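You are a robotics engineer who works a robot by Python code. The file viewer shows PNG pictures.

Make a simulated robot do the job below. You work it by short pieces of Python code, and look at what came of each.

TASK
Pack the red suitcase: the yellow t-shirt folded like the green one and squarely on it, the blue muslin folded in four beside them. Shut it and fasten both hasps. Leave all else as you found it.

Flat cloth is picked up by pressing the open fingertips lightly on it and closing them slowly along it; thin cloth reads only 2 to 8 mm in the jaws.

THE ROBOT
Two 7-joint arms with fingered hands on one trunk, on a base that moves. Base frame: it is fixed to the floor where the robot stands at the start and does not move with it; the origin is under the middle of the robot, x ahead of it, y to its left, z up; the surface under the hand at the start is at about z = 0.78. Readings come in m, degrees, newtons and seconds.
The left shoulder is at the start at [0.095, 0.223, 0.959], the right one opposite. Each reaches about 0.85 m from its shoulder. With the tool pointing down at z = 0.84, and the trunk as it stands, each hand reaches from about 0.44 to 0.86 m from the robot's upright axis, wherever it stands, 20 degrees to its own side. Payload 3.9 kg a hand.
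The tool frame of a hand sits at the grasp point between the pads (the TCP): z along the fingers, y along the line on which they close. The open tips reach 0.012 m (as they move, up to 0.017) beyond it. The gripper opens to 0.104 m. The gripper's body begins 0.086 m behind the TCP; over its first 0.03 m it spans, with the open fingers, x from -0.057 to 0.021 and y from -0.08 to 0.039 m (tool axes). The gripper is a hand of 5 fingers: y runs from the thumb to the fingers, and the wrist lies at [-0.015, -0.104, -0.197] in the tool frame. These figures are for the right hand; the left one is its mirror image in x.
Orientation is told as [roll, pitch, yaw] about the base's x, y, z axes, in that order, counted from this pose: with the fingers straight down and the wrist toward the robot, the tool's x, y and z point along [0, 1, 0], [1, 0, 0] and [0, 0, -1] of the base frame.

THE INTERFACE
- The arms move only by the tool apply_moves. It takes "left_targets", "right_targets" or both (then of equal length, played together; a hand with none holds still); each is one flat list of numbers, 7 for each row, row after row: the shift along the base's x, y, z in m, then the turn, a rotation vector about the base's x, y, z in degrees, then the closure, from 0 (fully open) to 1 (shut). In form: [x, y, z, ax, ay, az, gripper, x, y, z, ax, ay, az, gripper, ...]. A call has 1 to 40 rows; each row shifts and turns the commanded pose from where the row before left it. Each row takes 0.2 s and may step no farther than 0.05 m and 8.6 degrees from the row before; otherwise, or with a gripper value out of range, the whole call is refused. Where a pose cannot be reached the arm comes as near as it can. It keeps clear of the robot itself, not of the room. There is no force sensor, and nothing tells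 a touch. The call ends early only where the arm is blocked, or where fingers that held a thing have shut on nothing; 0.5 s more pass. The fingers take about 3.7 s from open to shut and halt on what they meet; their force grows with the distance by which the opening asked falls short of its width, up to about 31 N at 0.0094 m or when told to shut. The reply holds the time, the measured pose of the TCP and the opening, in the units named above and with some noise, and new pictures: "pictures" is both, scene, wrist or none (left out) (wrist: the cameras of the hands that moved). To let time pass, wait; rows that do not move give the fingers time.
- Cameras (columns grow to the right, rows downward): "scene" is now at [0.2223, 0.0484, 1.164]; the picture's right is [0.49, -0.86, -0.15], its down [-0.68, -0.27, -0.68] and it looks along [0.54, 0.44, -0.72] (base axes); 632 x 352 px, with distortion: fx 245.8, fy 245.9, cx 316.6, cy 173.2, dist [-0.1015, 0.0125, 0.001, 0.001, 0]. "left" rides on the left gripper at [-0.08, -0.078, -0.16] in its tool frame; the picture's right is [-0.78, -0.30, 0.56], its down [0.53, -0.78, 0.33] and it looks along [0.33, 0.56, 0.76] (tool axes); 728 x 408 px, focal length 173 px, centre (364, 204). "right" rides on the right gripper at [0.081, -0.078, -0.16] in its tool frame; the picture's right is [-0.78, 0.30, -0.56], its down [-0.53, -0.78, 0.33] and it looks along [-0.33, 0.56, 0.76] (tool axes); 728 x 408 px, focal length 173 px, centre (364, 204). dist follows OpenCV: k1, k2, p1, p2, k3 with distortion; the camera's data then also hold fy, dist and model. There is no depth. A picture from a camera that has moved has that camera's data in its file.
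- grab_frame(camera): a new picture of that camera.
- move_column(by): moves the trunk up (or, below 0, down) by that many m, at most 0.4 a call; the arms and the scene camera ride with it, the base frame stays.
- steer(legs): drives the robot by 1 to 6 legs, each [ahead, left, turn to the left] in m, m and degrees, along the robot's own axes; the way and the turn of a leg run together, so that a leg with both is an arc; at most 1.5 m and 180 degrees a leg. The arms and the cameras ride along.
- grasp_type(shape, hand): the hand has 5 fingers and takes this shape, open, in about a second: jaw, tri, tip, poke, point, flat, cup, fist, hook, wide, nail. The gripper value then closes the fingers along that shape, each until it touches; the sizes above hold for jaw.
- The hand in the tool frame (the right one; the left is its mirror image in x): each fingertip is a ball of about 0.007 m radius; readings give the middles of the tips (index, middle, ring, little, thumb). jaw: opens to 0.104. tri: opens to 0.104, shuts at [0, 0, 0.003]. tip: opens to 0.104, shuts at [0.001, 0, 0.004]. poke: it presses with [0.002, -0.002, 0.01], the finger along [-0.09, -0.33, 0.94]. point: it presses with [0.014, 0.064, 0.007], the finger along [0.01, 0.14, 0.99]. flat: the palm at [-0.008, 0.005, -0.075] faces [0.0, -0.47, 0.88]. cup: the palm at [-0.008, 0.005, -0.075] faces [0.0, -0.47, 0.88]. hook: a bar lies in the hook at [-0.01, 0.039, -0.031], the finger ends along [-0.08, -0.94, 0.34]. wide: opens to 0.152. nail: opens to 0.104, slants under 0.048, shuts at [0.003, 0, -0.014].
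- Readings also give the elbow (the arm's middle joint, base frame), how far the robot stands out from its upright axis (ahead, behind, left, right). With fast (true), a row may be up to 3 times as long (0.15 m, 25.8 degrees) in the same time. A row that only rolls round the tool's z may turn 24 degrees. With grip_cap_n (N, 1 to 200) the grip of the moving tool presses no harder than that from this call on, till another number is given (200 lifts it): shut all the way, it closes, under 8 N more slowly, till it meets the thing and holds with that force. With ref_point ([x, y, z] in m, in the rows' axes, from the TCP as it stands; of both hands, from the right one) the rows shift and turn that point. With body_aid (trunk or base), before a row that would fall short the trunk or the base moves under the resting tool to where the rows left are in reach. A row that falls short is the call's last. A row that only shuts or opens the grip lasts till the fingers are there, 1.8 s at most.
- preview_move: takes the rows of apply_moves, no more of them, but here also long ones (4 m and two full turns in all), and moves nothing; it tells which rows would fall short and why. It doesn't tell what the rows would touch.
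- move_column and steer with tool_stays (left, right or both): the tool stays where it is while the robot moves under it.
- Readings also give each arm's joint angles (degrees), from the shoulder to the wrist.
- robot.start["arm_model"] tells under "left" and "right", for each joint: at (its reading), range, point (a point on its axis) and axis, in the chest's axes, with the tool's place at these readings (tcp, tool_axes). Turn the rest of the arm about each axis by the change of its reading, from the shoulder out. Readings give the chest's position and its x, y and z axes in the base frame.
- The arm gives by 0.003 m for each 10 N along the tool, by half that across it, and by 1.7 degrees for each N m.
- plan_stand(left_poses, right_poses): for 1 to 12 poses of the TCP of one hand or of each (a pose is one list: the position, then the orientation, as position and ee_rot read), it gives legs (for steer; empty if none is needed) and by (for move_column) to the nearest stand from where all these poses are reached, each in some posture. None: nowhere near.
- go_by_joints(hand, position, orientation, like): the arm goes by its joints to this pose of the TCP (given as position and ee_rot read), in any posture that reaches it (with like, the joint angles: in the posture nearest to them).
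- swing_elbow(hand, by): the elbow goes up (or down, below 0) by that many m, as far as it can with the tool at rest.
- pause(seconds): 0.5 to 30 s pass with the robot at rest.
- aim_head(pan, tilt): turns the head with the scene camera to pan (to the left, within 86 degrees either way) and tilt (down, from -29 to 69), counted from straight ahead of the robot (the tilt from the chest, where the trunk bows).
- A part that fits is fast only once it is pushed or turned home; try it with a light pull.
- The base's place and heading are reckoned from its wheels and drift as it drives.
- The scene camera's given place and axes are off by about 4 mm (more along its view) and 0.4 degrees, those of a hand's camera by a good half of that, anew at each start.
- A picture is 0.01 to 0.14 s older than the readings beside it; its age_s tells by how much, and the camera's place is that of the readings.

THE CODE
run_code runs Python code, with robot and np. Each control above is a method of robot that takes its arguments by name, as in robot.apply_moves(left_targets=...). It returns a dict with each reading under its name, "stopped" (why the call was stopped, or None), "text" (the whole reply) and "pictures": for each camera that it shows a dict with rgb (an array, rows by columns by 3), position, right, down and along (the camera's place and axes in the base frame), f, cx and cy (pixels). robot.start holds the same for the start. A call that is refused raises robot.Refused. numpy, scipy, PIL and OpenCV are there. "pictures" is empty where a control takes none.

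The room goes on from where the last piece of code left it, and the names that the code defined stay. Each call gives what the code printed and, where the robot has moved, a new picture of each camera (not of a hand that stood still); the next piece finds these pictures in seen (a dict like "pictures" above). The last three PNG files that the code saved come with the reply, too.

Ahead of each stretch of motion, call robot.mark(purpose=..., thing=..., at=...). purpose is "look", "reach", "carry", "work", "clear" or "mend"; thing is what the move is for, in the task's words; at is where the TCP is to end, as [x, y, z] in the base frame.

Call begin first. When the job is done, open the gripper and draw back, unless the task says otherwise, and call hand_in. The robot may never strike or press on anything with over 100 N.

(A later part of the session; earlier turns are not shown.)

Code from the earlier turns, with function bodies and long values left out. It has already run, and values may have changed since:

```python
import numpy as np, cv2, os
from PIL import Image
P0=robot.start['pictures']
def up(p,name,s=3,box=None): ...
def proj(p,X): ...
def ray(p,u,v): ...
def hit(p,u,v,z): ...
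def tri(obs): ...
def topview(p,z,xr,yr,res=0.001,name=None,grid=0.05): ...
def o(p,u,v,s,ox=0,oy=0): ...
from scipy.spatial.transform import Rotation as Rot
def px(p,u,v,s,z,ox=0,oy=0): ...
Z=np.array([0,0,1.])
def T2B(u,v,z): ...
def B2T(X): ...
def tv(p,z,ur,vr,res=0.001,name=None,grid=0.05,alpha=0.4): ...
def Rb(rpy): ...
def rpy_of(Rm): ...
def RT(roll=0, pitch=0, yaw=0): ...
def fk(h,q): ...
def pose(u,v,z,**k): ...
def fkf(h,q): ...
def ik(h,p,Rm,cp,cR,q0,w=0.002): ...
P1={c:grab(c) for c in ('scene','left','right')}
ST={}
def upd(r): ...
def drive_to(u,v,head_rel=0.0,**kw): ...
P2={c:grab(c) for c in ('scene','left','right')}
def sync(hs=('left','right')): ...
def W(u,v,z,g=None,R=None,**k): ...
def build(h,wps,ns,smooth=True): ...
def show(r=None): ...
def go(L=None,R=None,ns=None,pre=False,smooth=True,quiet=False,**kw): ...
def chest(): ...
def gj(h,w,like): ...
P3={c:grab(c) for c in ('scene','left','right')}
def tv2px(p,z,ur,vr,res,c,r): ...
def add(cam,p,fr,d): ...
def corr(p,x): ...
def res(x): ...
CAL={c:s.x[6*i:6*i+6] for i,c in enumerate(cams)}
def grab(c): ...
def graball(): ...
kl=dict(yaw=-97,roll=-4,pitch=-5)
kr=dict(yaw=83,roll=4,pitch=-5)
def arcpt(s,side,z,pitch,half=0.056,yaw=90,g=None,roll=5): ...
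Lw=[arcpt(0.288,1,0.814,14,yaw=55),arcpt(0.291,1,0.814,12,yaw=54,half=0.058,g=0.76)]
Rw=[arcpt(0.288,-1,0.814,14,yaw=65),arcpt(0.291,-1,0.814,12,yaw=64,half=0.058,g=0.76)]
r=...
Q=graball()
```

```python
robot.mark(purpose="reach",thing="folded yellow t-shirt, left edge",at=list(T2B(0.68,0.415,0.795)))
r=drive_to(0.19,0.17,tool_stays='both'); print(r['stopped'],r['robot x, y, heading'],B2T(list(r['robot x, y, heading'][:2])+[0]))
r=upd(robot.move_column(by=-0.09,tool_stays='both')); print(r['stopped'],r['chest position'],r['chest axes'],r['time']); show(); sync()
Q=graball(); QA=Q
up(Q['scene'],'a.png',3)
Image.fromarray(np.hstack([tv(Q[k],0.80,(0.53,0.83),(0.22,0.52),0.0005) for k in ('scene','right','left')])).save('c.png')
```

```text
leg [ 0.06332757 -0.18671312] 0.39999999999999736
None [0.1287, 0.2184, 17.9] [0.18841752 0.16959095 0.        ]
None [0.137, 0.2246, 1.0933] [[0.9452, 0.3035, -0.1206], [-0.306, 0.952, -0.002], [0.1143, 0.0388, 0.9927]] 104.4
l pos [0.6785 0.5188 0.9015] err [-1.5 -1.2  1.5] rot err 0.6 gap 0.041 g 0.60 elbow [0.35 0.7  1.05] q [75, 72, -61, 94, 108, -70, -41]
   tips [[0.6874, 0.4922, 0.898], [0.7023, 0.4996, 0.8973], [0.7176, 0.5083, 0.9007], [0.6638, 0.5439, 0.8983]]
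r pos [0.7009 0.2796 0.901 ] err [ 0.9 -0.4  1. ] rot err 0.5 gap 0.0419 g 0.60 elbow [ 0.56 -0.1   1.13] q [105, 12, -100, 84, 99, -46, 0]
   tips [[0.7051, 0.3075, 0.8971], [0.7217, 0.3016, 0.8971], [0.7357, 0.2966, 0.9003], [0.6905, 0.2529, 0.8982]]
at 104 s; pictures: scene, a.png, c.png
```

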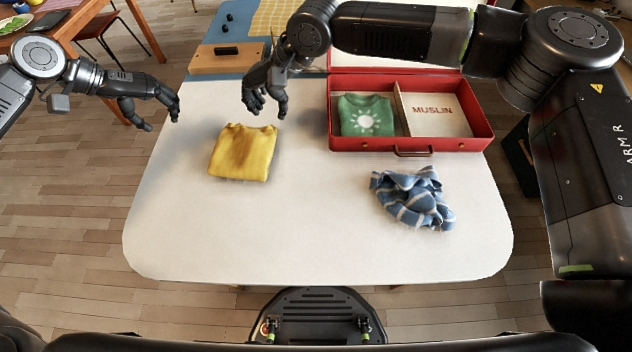

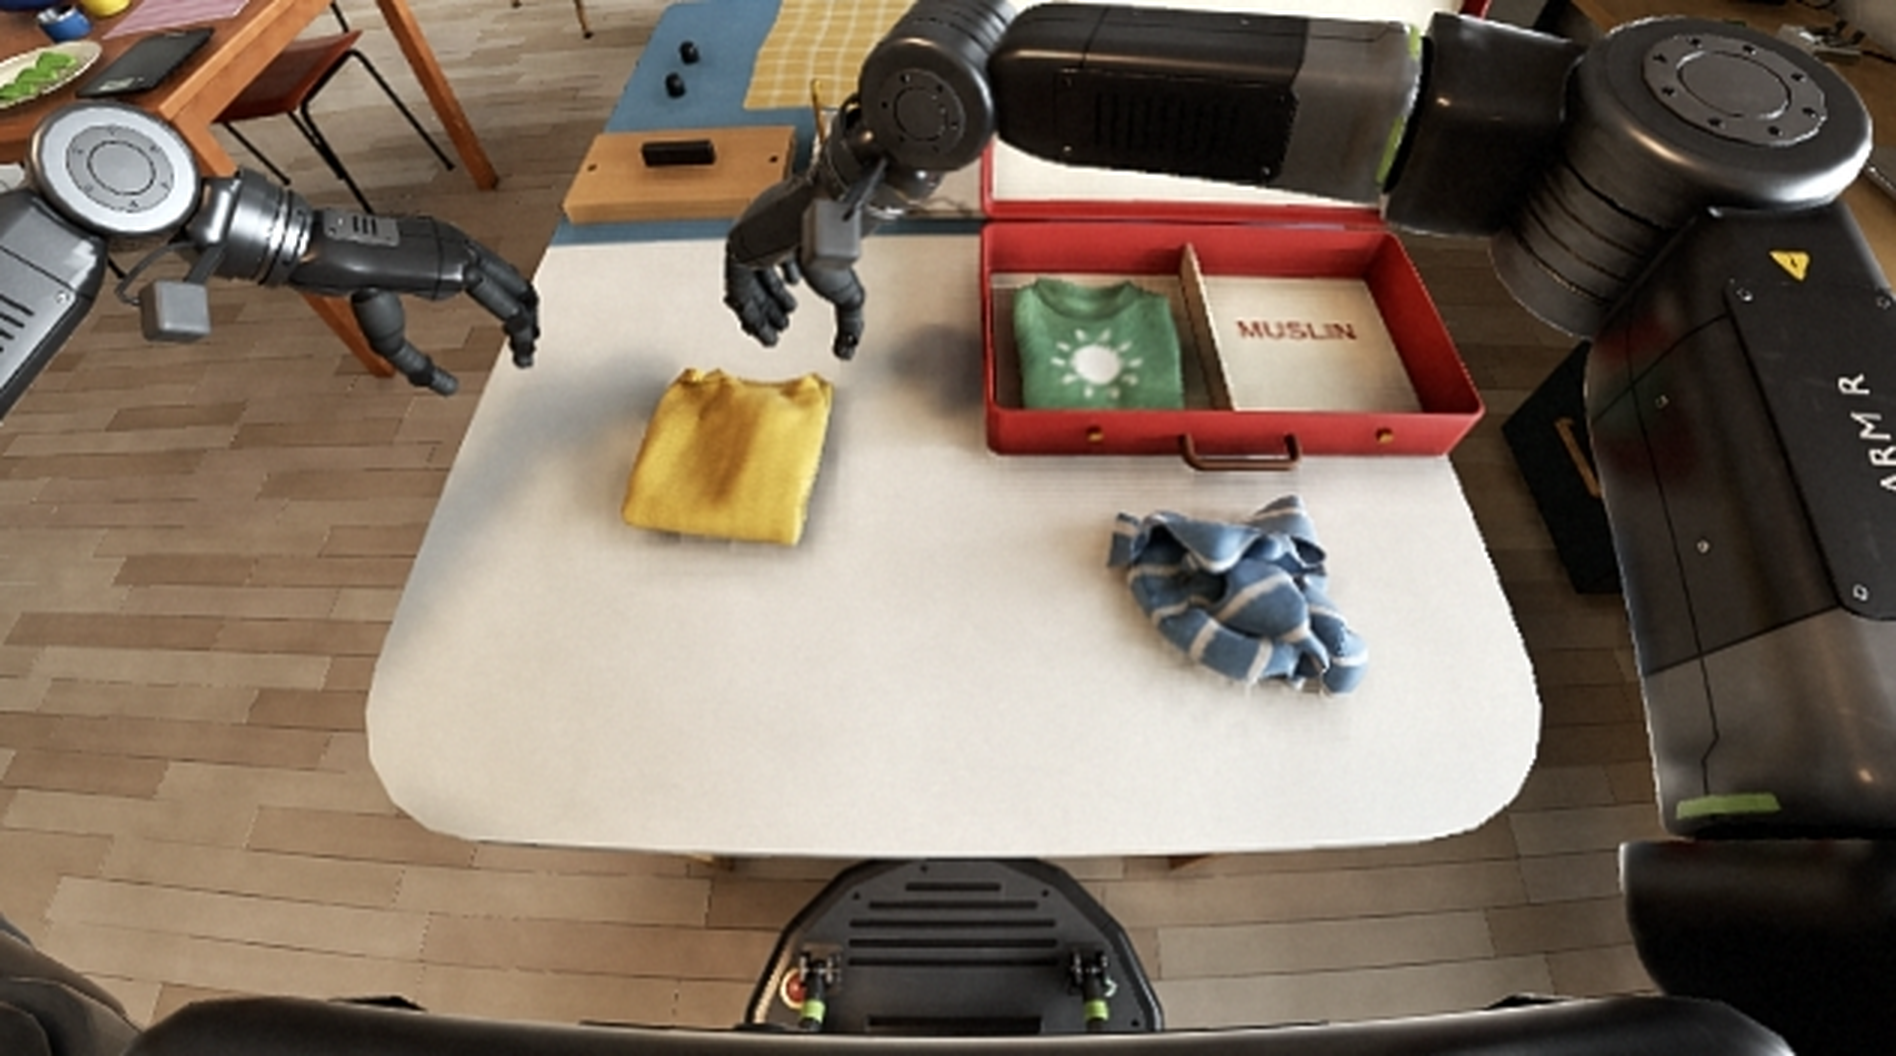

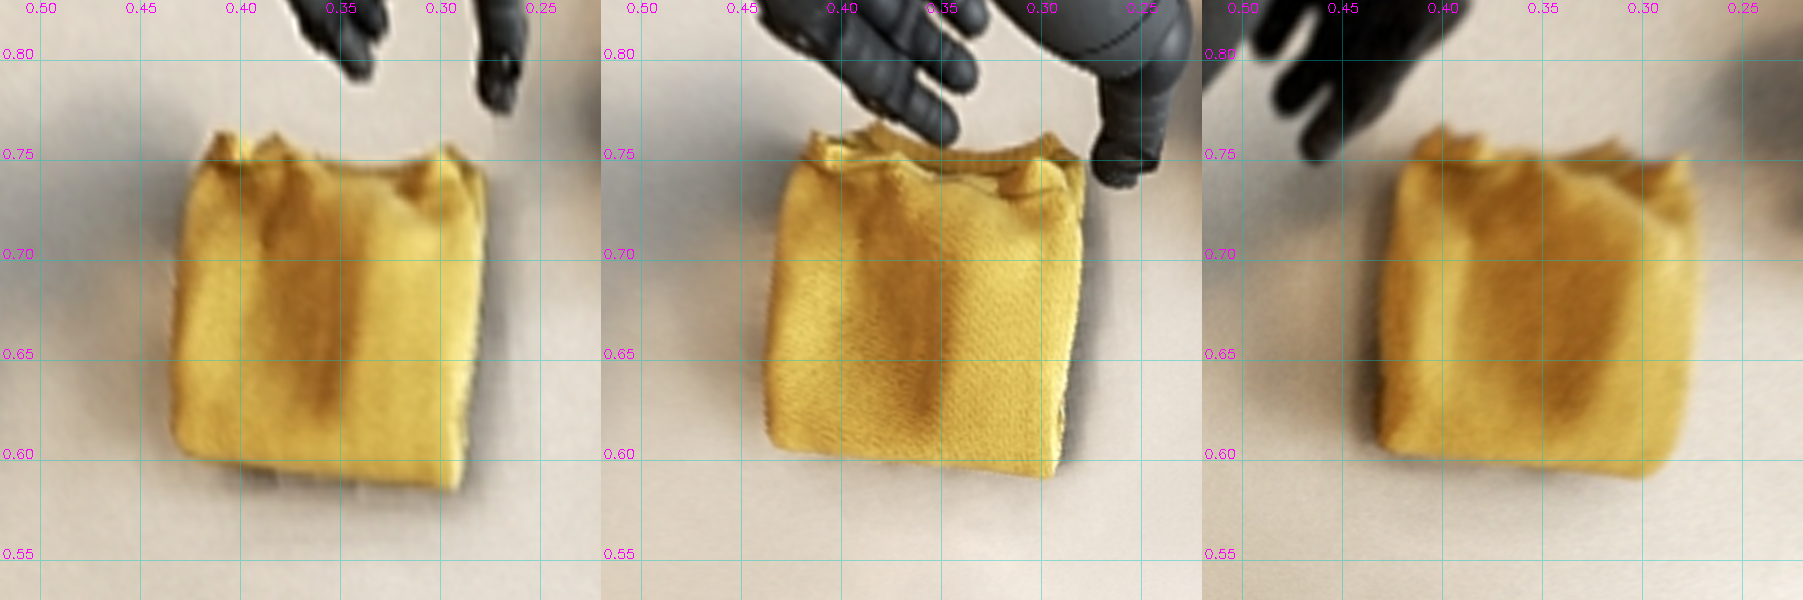

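```python
views=[corr(P3['right'],CAL['right']),corr(P1['right'],CAL['right']),QA['scene']]
rows=[np.hstack([tv(p,z,(0.65,0.95),(-0.1,0.18),0.0005,grid=0.02,alpha=0.25) for p in views]) for z in (0.803,0.85)]
Image.fromarray(np.vstack(rows)).save('a.png')
sun=[(views[0],(1092+.5)/4-.5+100,(855+.5)/4-.5+150),o(QA['scene'],1097,364,3),o(corr(P2['scene'],CAL['scene']),1231,419,3)]
X,e=tri(sun); print('sun',B2T(X),e)
X,e=tri([o(QA['scene'],1189,243,3),o(corr(P2['scene'],CAL['scene']),1294,323,3),o(corr(P0['right'],CAL['right']),1246,207,4)]); print('div',B2T(X),e)
X,e=tri([o(QA['scene'],1095,435,3),o(corr(P2['scene'],CAL['scene']),1248,474,3),o(corr(P0['right'],CAL['right']),880,300,4),o(views[0],897,900,4,100,150)]); print('catchL',B2T(X),e)
X,e=tri([o(QA['scene'],1385,435,3),o(corr(P2['scene'],CAL['scene']),1466,473,3),o(corr(P0['right'],CAL['right']),1375,556,4)]); print('catchR',B2T(X),e)
X,e=tri([o(QA['scene'],1366,277,3),o(corr(P2['scene'],CAL['scene']),1430,352,3),o(corr(P0['right'],CAL['right']),1459,413,4)]); print('floorBR',B2T(X),e)
```

```text
sun [0.76634928 0.04770824 0.80389025] [0.8, 0.2, 0.5]
div [ 0.91350035 -0.0591592   0.81990876] [0.8, 0.8, 0.7]
catchL [0.67589355 0.05949255 0.81958338] [0.6, 0.5, 0.3, 0.8]
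catchR [ 0.67992312 -0.18290685  0.81768191] [0.5, 0.4, 0.6]
floorBR [ 0.90538466 -0.25154084  0.789605  ] [1.0, 0.5, 0.5]
at 104 s; pictures: a.png
```

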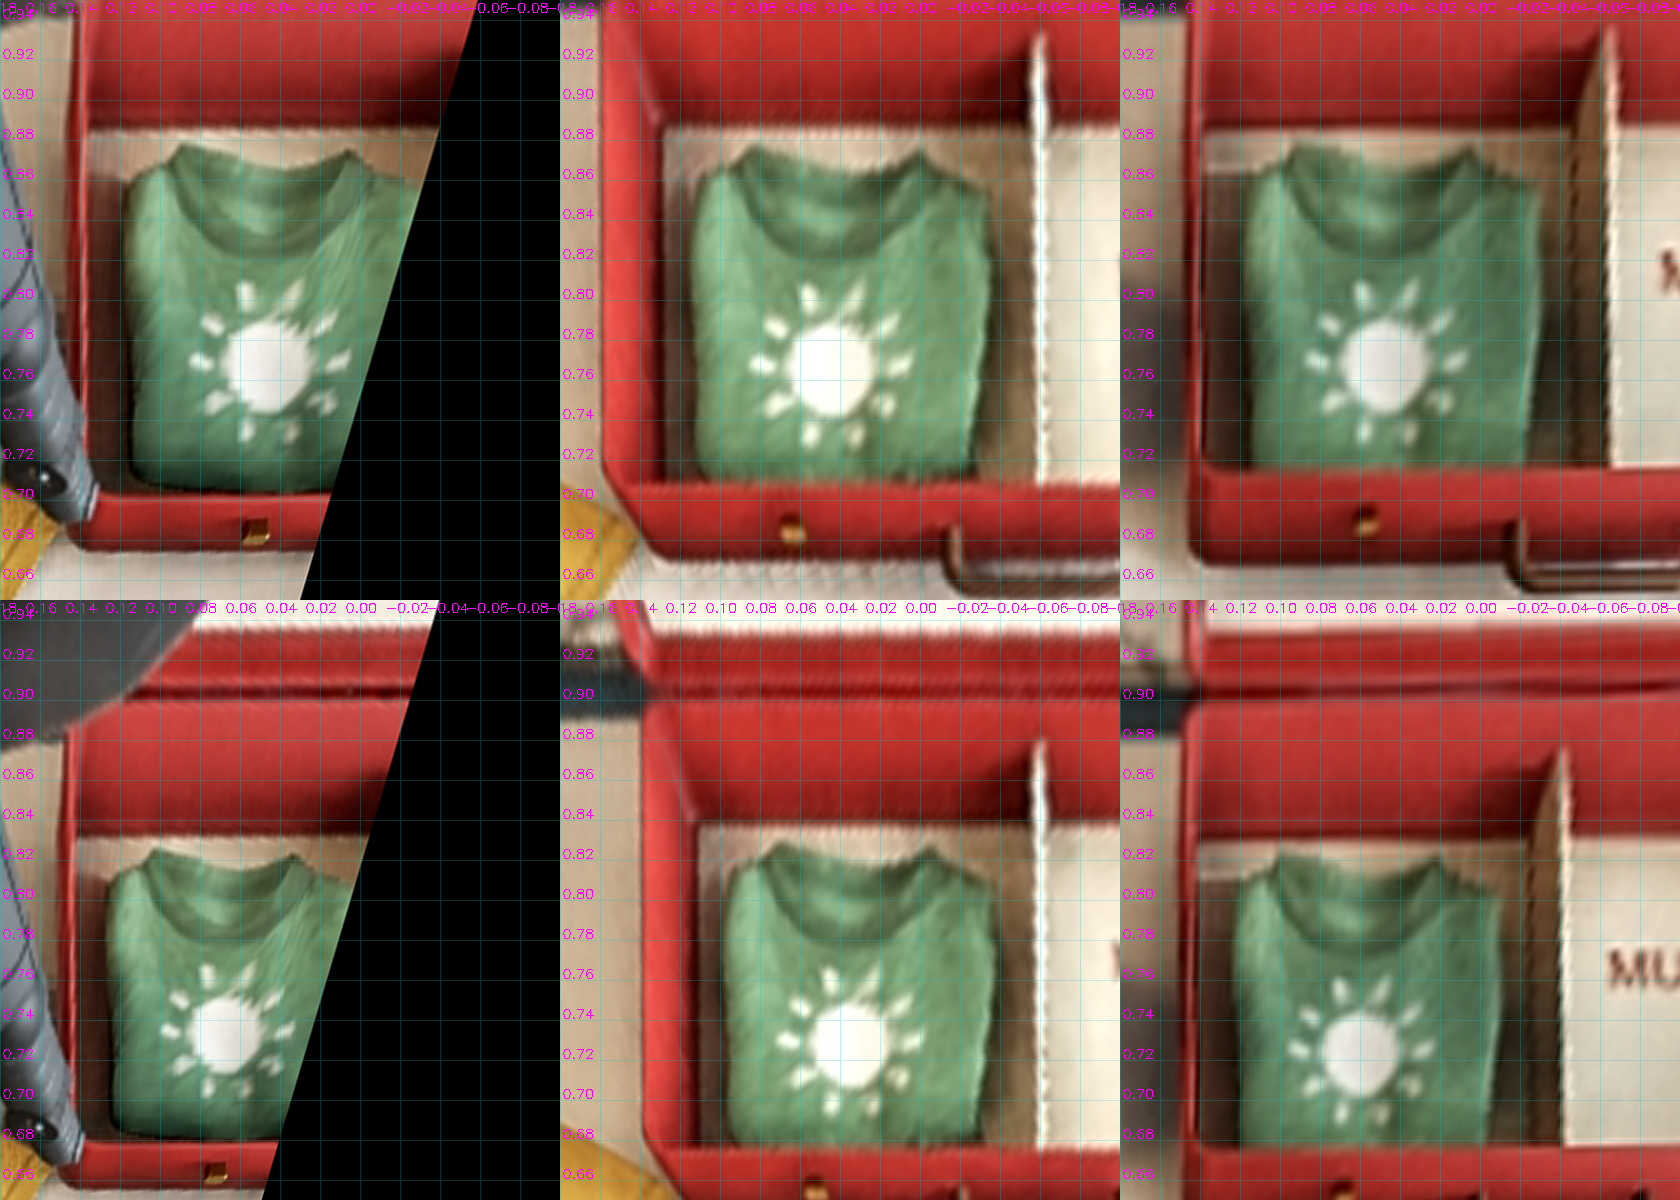

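```python
Lw=[W(0.64,0.45,0.895,0.68,yaw=-120,pitch=-5),W(0.607,0.365,0.85,0.76,yaw=-186,pitch=-12)]
Rw=[W(0.66,0.08,0.95,0.6,yaw=66),W(0.60,-0.17,0.96,0.6,yaw=60)]
r=go(Lw,Rw,[9,10],pre=True)
L2=Lw+[W(0.607,0.365,0.797),W(0.65,0.36,1.02,yaw=-186),W(0.70,0.22,1.035,yaw=-93),W(0.86,0.045,1.03,yaw=0,pitch=-5),W(0.87,0.045,0.97,yaw=0,pitch=-10),W(0.72,0.045,0.845,yaw=0,pitch=-10)]
R2=Rw+[Rw[-1]]*6
r=go(L2,R2,[4,4,1,4,6,6,1,4],pre=True)
```

```text
left rows 19 max step 0.011 m 6.8 deg
right rows 19 max step 0.027 m 0.6 deg
every row is in reach
left fingertips at the last pose, as now bent (base frame): [[0.442, 0.531, 0.839], [0.446, 0.514, 0.839], [0.449, 0.497, 0.841], [0.446, 0.481, 0.853], [0.498, 0.536, 0.852]]
right fingertips at the last pose, as now bent (base frame): [[0.624, 0.046, 0.954], [0.641, 0.042, 0.954], [0.656, 0.039, 0.957], [0.672, 0.038, 0.97], [0.617, -0.011, 0.955]]
left rows 30 max step 0.078 m 16.6 deg
right rows 30 max step 0.085 m 1.5 deg
every row is in reach
left fingertips at the last pose, as now bent (base frame): [[0.702, 0.262, 0.845], [0.697, 0.278, 0.845], [0.691, 0.294, 0.848], [0.687, 0.309, 0.861], [0.647, 0.251, 0.836]]
right fingertips at the last pose, as now bent (base frame): [[0.624, 0.046, 0.954], [0.641, 0.042, 0.954], [0.656, 0.039, 0.957], [0.672, 0.038, 0.97], [0.617, -0.011, 0.955]]
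at 104 s; pictures: scene
```

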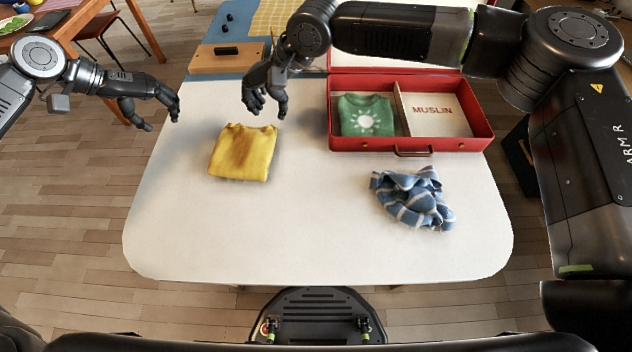

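```python
rr=upd(robot.grab_frame(camera='scene')); print(rr.get('time')); show()
robot.mark(purpose="reach",thing="folded yellow t-shirt, at its fold",at=list(T2B(0.607,0.365,0.796)))
r=go(Lw,Rw,[9,10])
Q=graball(); QB=Q
up(Q['left'],'b.png',4,(240,100,560,408)); up(Q['right'],'a.png',3,(100,0,560,408))
Image.fromarray(np.hstack([tv(Q[k],0.795,(0.53,0.83),(0.22,0.52),0.0005) for k in ('scene','right','left')])).save('c.png')
```

```text
None
l pos [0.6785 0.5188 0.9015] err [0. 0. 0.] rot err 0.0 gap 0.041 g 0.60 elbow [0.35 0.7  1.05] q [75, 72, -61, 94, 108, -70, -41]
   tips [[0.6874, 0.4922, 0.898], [0.7023, 0.4996, 0.8973], [0.7176, 0.5083, 0.9007], [0.6638, 0.5439, 0.8983]]
r pos [0.7009 0.2796 0.901 ] err [0. 0. 0.] rot err 0.0 gap 0.0419 g 0.60 elbow [ 0.56 -0.1   1.13] q [105, 12, -100, 84, 99, -46, 0]
   tips [[0.7051, 0.3075, 0.8971], [0.7217, 0.3016, 0.8971], [0.7357, 0.2966, 0.9003], [0.6905, 0.2529, 0.8982]]
t 109.5
l pos [0.607  0.3636 0.849 ] err [ 0.  -1.4 -1. ] rot err 0.3 gap 0.0259 g 0.76 elbow [0.5  0.59 1.07] q [92, 40, -89, 101, 106, -104, -123]
   tips [[0.5905, 0.3717, 0.8412], [0.5885, 0.3549, 0.8412], [0.5846, 0.3381, 0.8438], [0.6274, 0.3617, 0.8506]]
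r pos [ 0.6005 -0.1707  0.9586] err [ 0.5 -0.7 -1.4] rot err 0.3 gap 0.0419 g 0.60 elbow [ 0.28 -0.38  1.1 ] q [113, 85, -94, 110, 117, -70, -37]
   tips [[0.6096, -0.1439, 0.9548], [0.6249, -0.1526, 0.9547], [0.6378, -0.1602, 0.9579], [0.5854, -0.195, 0.9557]]
at 110 s; pictures: scene, right, left, b.png, a.png, c.png
```

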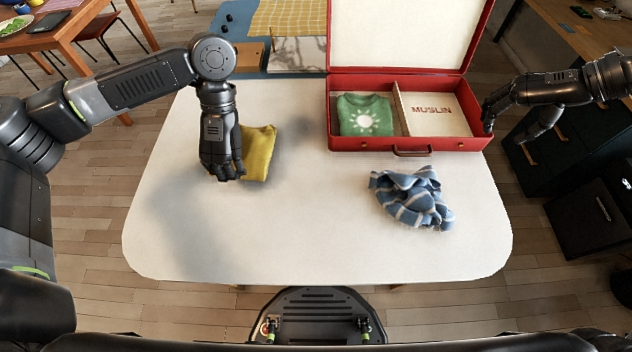

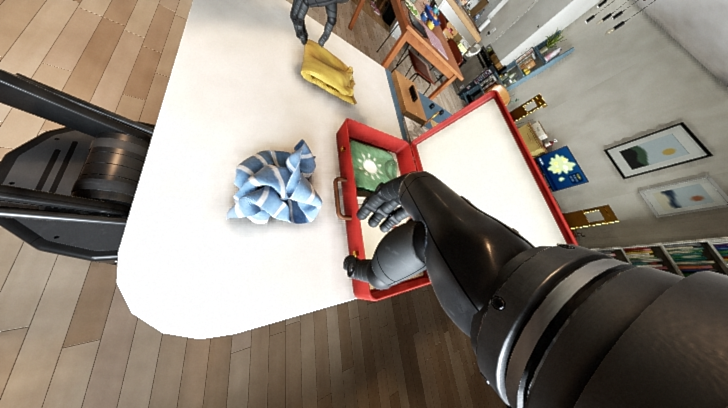

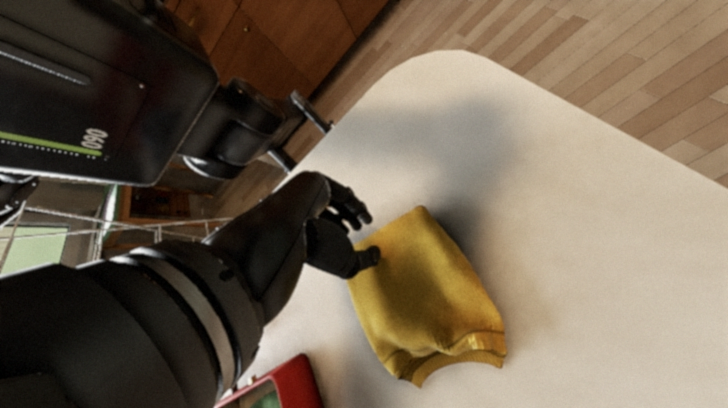

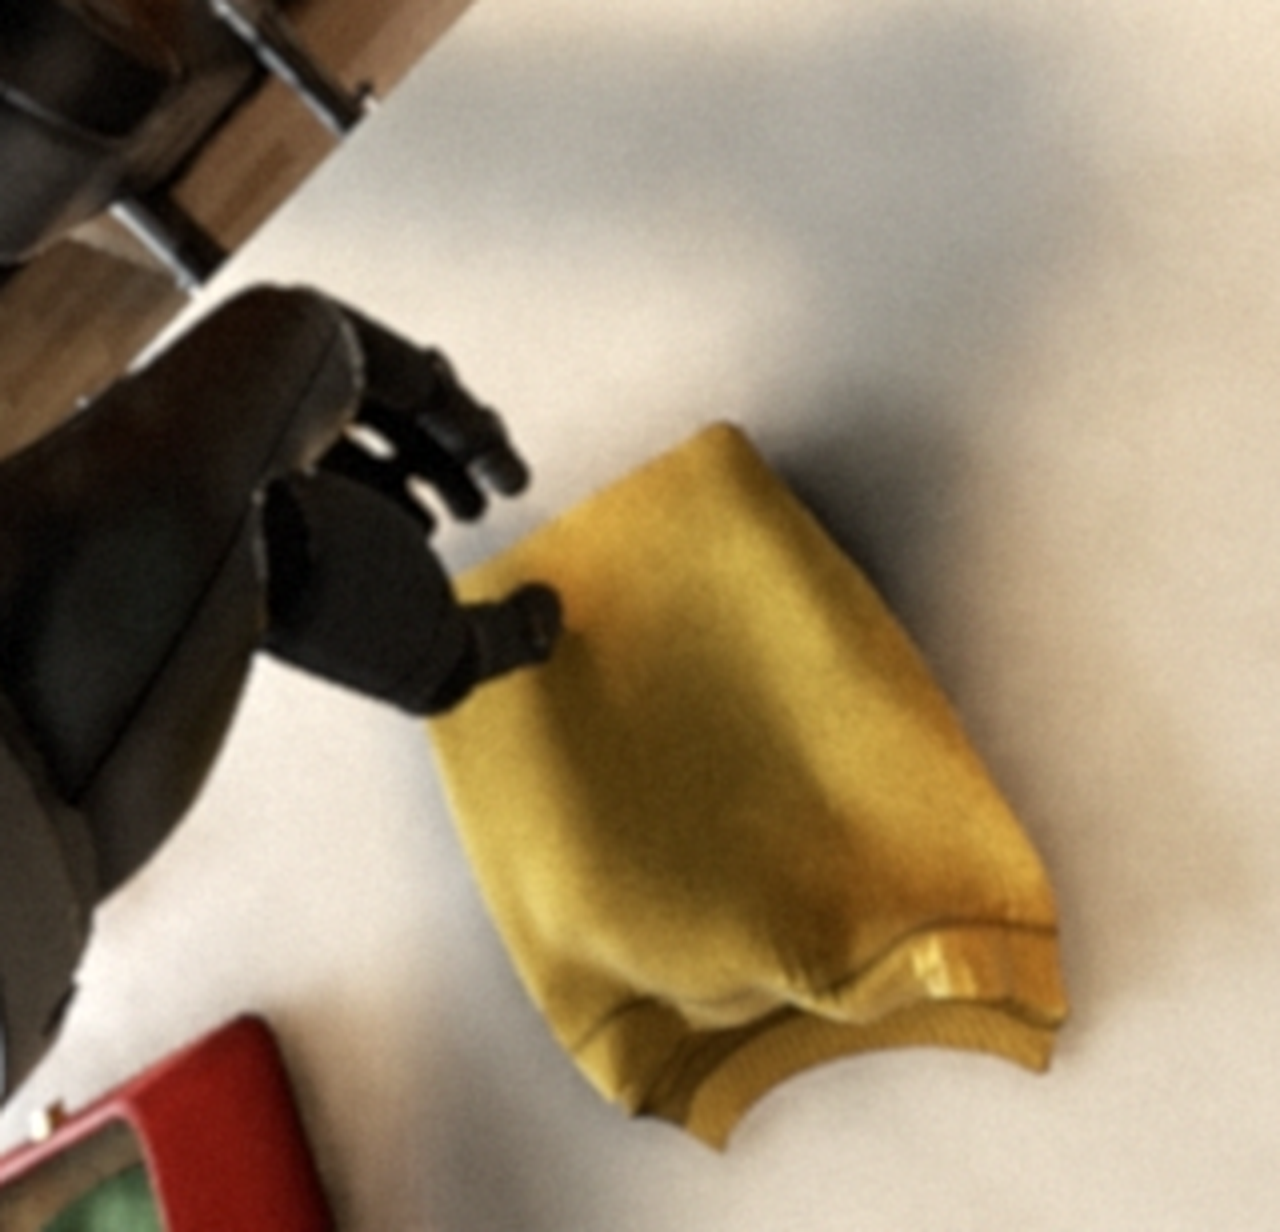

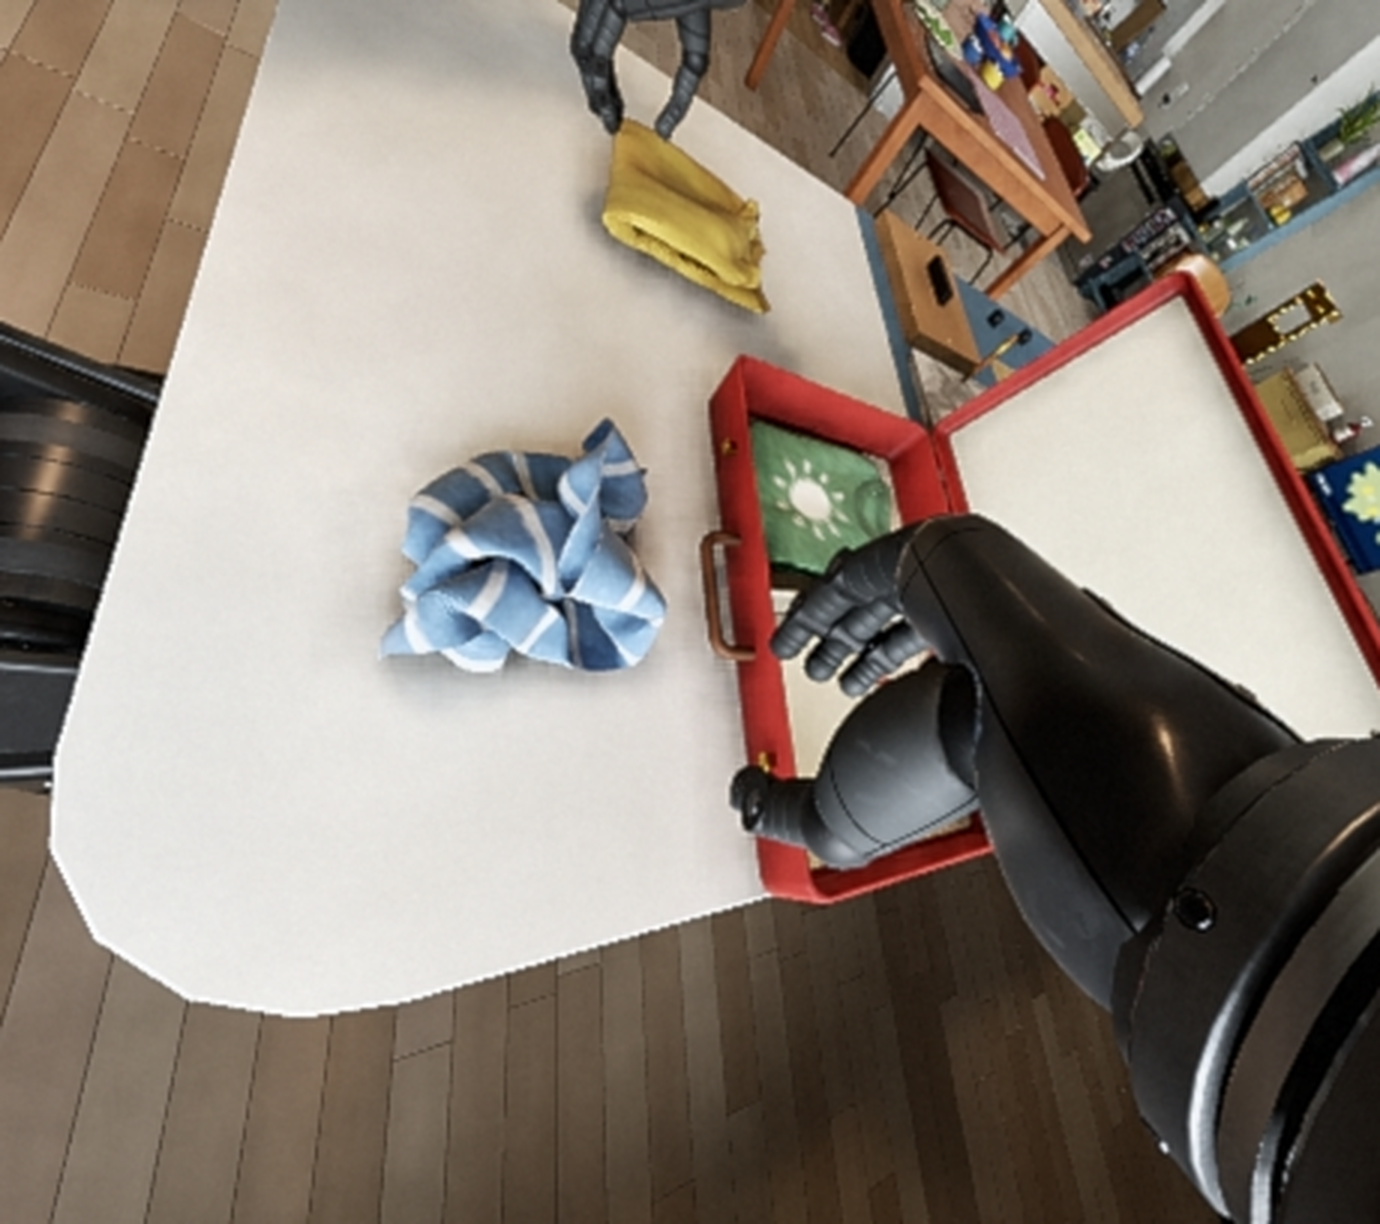

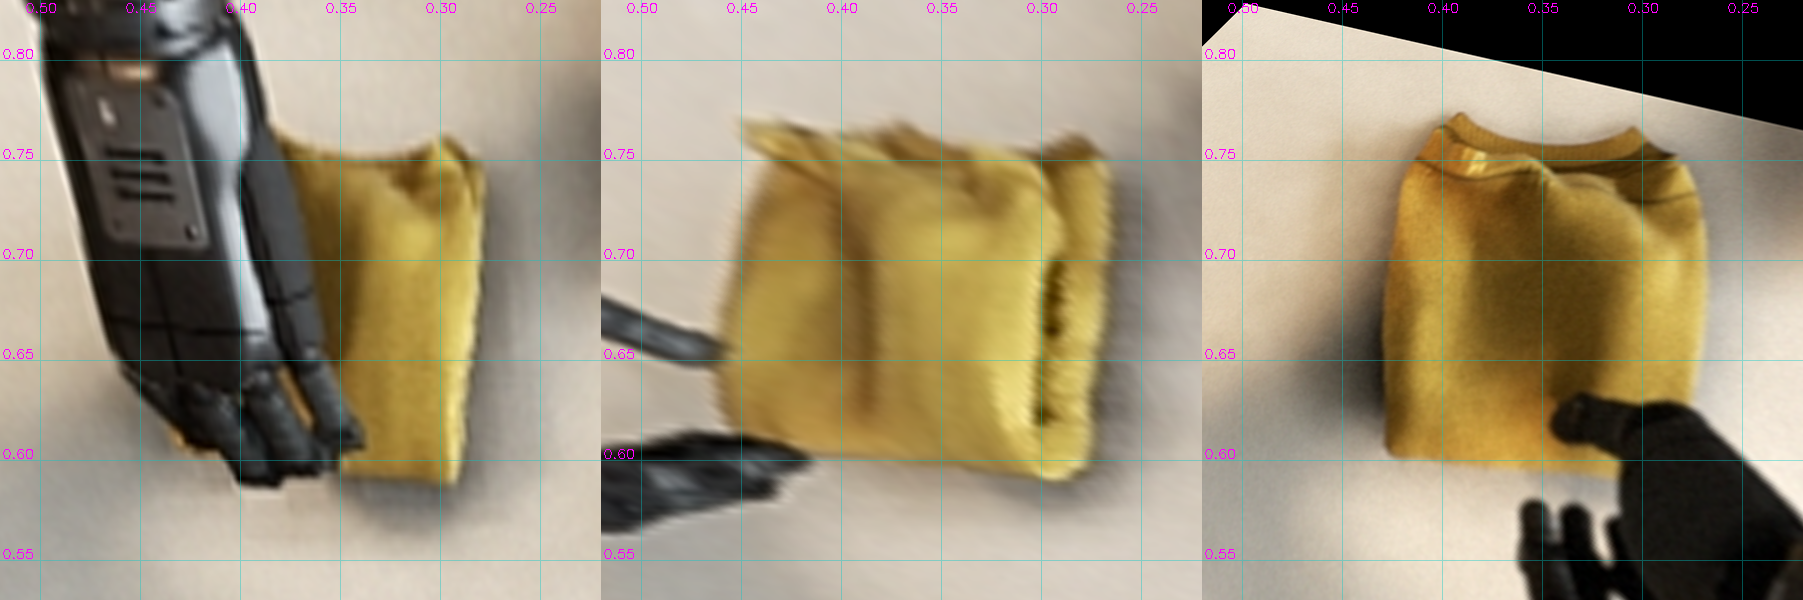

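```python
r=go([W(0.605,0.364,0.812,0.73),W(0.605,0.364,0.797),W(0.605,0.364,0.7945),W(0.605,0.364,0.7943)],None,[3,2,1,1],grip_cap_n=10)
r=go([W(0.615,0.363,0.7938,1.0,yaw=-186,pitch=-12),W(0.615,0.363,0.7945,1.0)],None,[8,3],grip_cap_n=10)
robot.mark(purpose="carry",thing="folded yellow t-shirt",at=list(T2B(0.72,0.044,0.845)))
if ST['left_finger_gap']>0.004:
    r=go([W(0.625,0.362,0.87,yaw=-186,pitch=-10),W(0.65,0.358,0.965,yaw=-184,pitch=-8)],None,[6,6])
Q=graball()
up(Q['left'],'b.png',4,(240,100,560,408)); up(Q['right'],'a.png',7,(250,0,400,130)); up(Q['scene'],'c.png',6,(150,40,320,200))
```

```text
t 111.5
l pos [0.6045 0.3631 0.7956] err [-0.5 -0.9  1.3] rot err 0.2 gap 0.0299 g 0.73 elbow [0.49 0.59 1.04] q [87, 40, -91, 99, 101, -100, -125]
   tips [[0.5868, 0.3717, 0.7884], [0.5839, 0.3545, 0.7869], [0.5814, 0.3379, 0.79], [0.6263, 0.3611, 0.7975]]
r pos [ 0.5993 -0.1709  0.9583] err [-0.7 -0.9 -1.7] rot err 0.3 gap 0.0419 g 0.60 elbow [ 0.28 -0.38  1.1 ] q [113, 86, -94, 110, 117, -70, -37]
   tips [[0.6084, -0.1442, 0.9545], [0.6238, -0.1529, 0.9544], [0.6366, -0.1604, 0.9576], [0.5843, -0.1953, 0.9554]]
t 115.2
l pos [0.6153 0.3621 0.7939] err [ 0.3 -0.9 -0.6] rot err 0.3 gap 0.0094 g 1.00 elbow [0.5  0.58 1.04] q [87, 38, -90, 97, 100, -100, -126]
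   tips [[0.606, 0.3698, 0.7883], [0.6056, 0.3522, 0.7884], [0.6057, 0.3351, 0.791], [0.6211, 0.3624, 0.7955]]
r pos [ 0.5998 -0.1709  0.9584] err [-0.2 -0.9 -1.6] rot err 0.3 gap 0.0419 g 0.60 elbow [ 0.28 -0.38  1.1 ] q [113, 86, -94, 110, 117, -70, -37]
   tips [[0.6089, -0.1442, 0.9546], [0.6242, -0.1528, 0.9545], [0.6371, -0.1604, 0.9577], [0.5847, -0.1952, 0.9555]]
t 118.1
l pos [0.6502 0.3575 0.9636] err [ 0.2 -0.5 -1.4] rot err 0.3 gap 0.0092 g 1.00 elbow [0.51 0.55 1.18] q [116, 32, -104, 83, 127, -109, -132]
   tips [[0.6403, 0.3647, 0.9586], [0.6406, 0.3472, 0.9589], [0.6413, 0.3304, 0.9619], [0.6561, 0.358, 0.9648]]
r pos [ 0.5999 -0.1708  0.9585] err [-0.1 -0.8 -1.5] rot err 0.3 gap 0.0419 g 0.60 elbow [ 0.28 -0.38  1.1 ] q [113, 86, -94, 110, 117, -70, -36]
   tips [[0.609, -0.1441, 0.9547], [0.6243, -0.1528, 0.9546], [0.6372, -0.1603, 0.9578], [0.5849, -0.1951, 0.9556]]
at 118 s; pictures: scene, left, b.png, a.png, c.png
```

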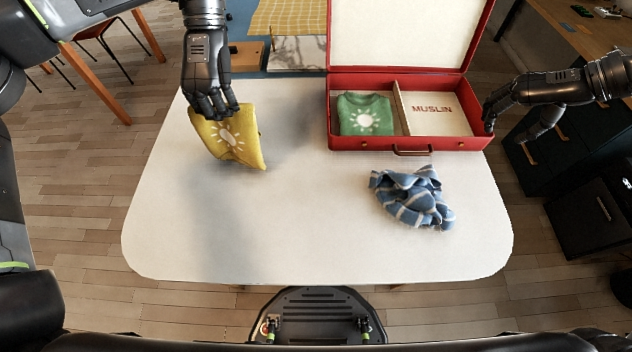

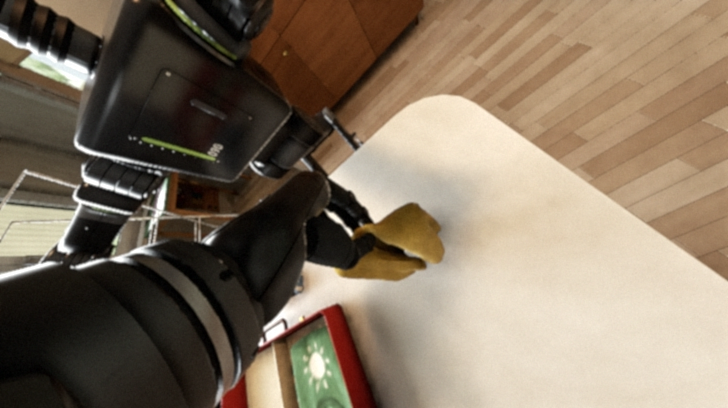

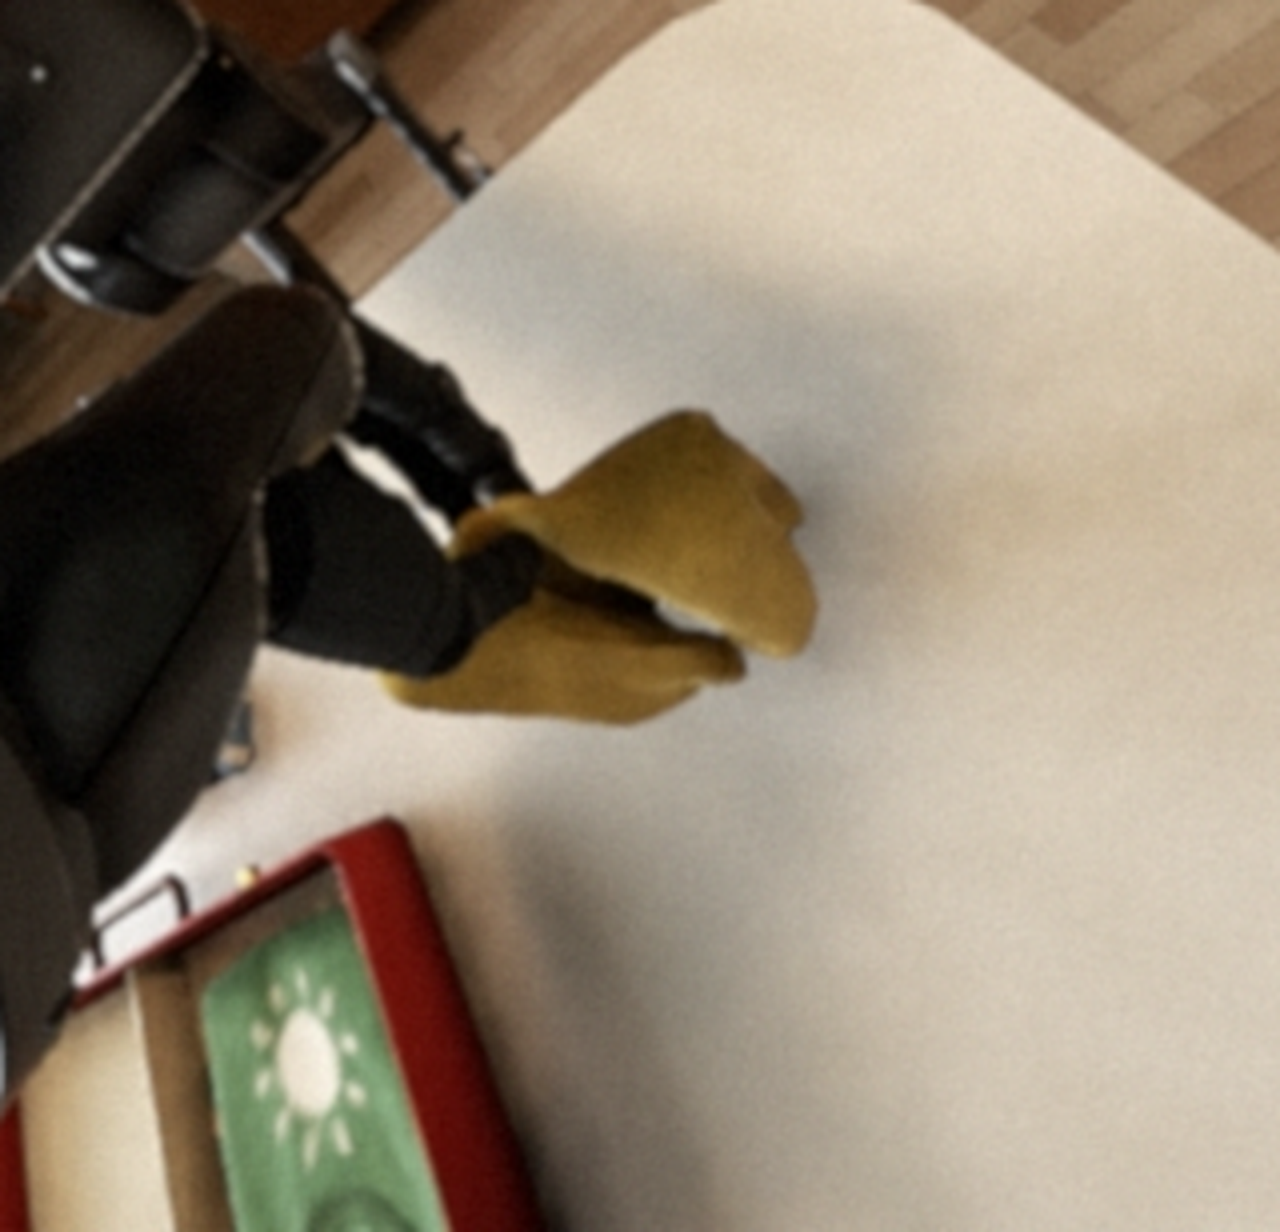

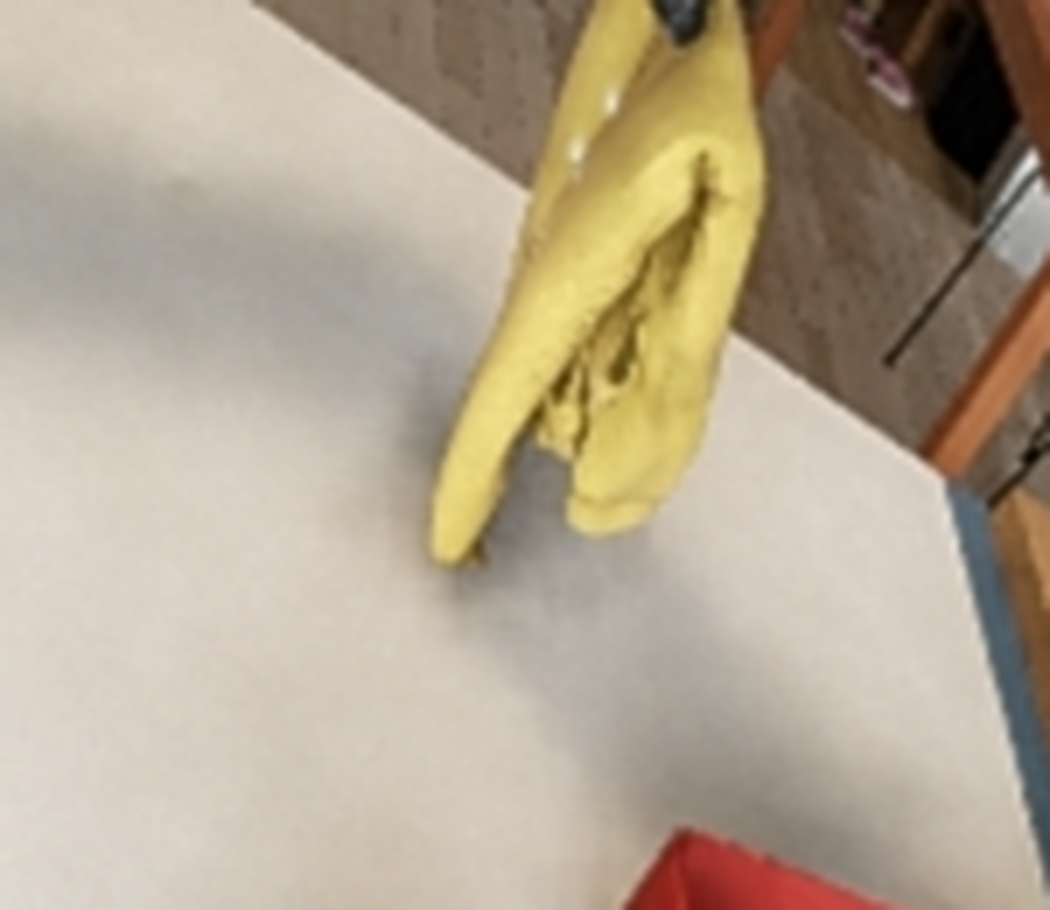

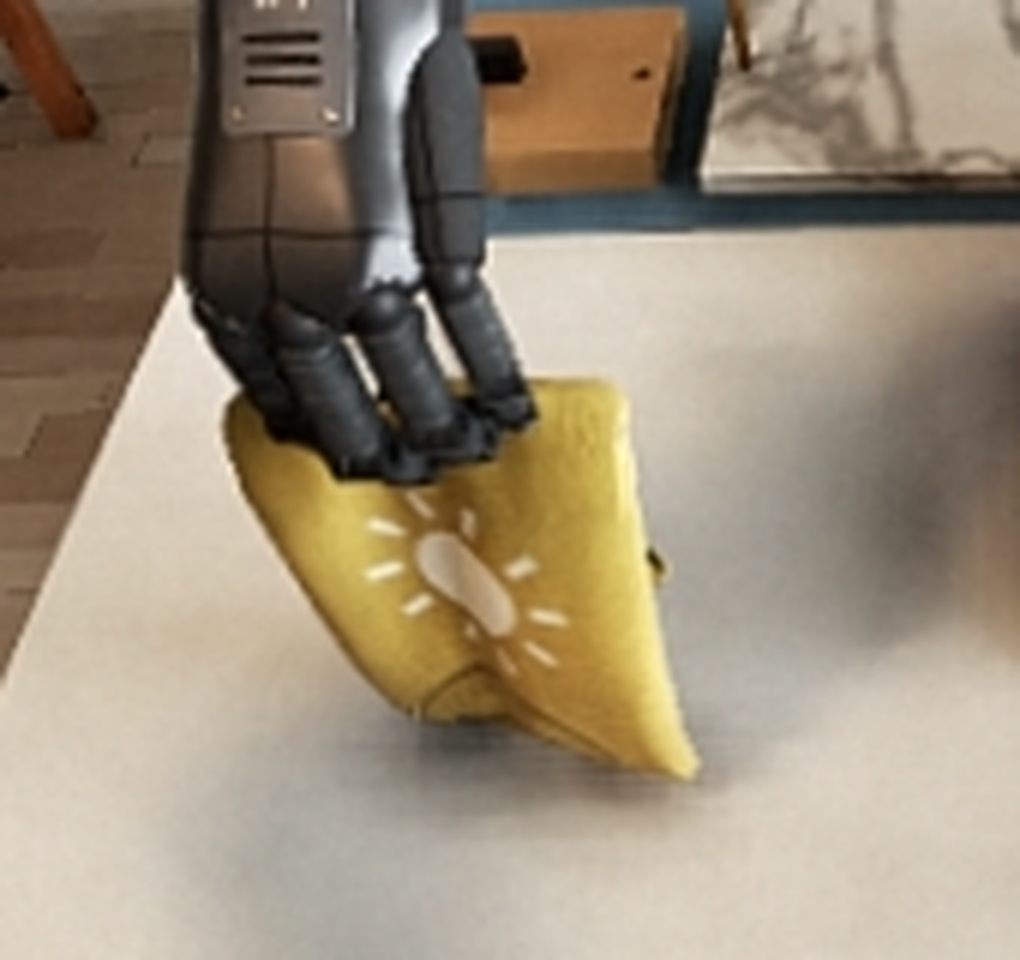

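```python
r=go([W(0.66,0.34,1.02,yaw=-160,pitch=-8),W(0.70,0.24,1.035,yaw=-85,pitch=-5),W(0.80,0.07,1.035,yaw=0,pitch=-8)],None,[5,13,15])
Q=graball()
up(Q['left'],'b.png',4,(260,100,560,408)); up(Q['right'],'a.png',5,(330,0,570,220)); up(Q['scene'],'c.png',5,(250,0,500,170))
```

```text
t 127.2
l pos [0.8001 0.0694 1.0339] err [ 0.1 -0.6 -1.1] rot err 0.4 gap 0.0091 g 1.00 elbow [0.51 0.34 1.26] q [130, -6, -116, 68, 88, -62, 76]
   tips [[0.8115, 0.0629, 1.0319], [0.81, 0.0804, 1.0319], [0.8074, 0.0971, 1.0344], [0.7954, 0.0687, 1.0323]]
r pos [ 0.5998 -0.1708  0.9584] err [-0.2 -0.8 -1.6] rot err 0.3 gap 0.0419 g 0.60 elbow [ 0.28 -0.38  1.1 ] q [113, 85, -94, 110, 117, -70, -36]
   tips [[0.6089, -0.1441, 0.9546], [0.6242, -0.1527, 0.9545], [0.6371, -0.1603, 0.9577], [0.5848, -0.1951, 0.9555]]
at 127 s; pictures: scene, left, b.png, a.png, c.png
```

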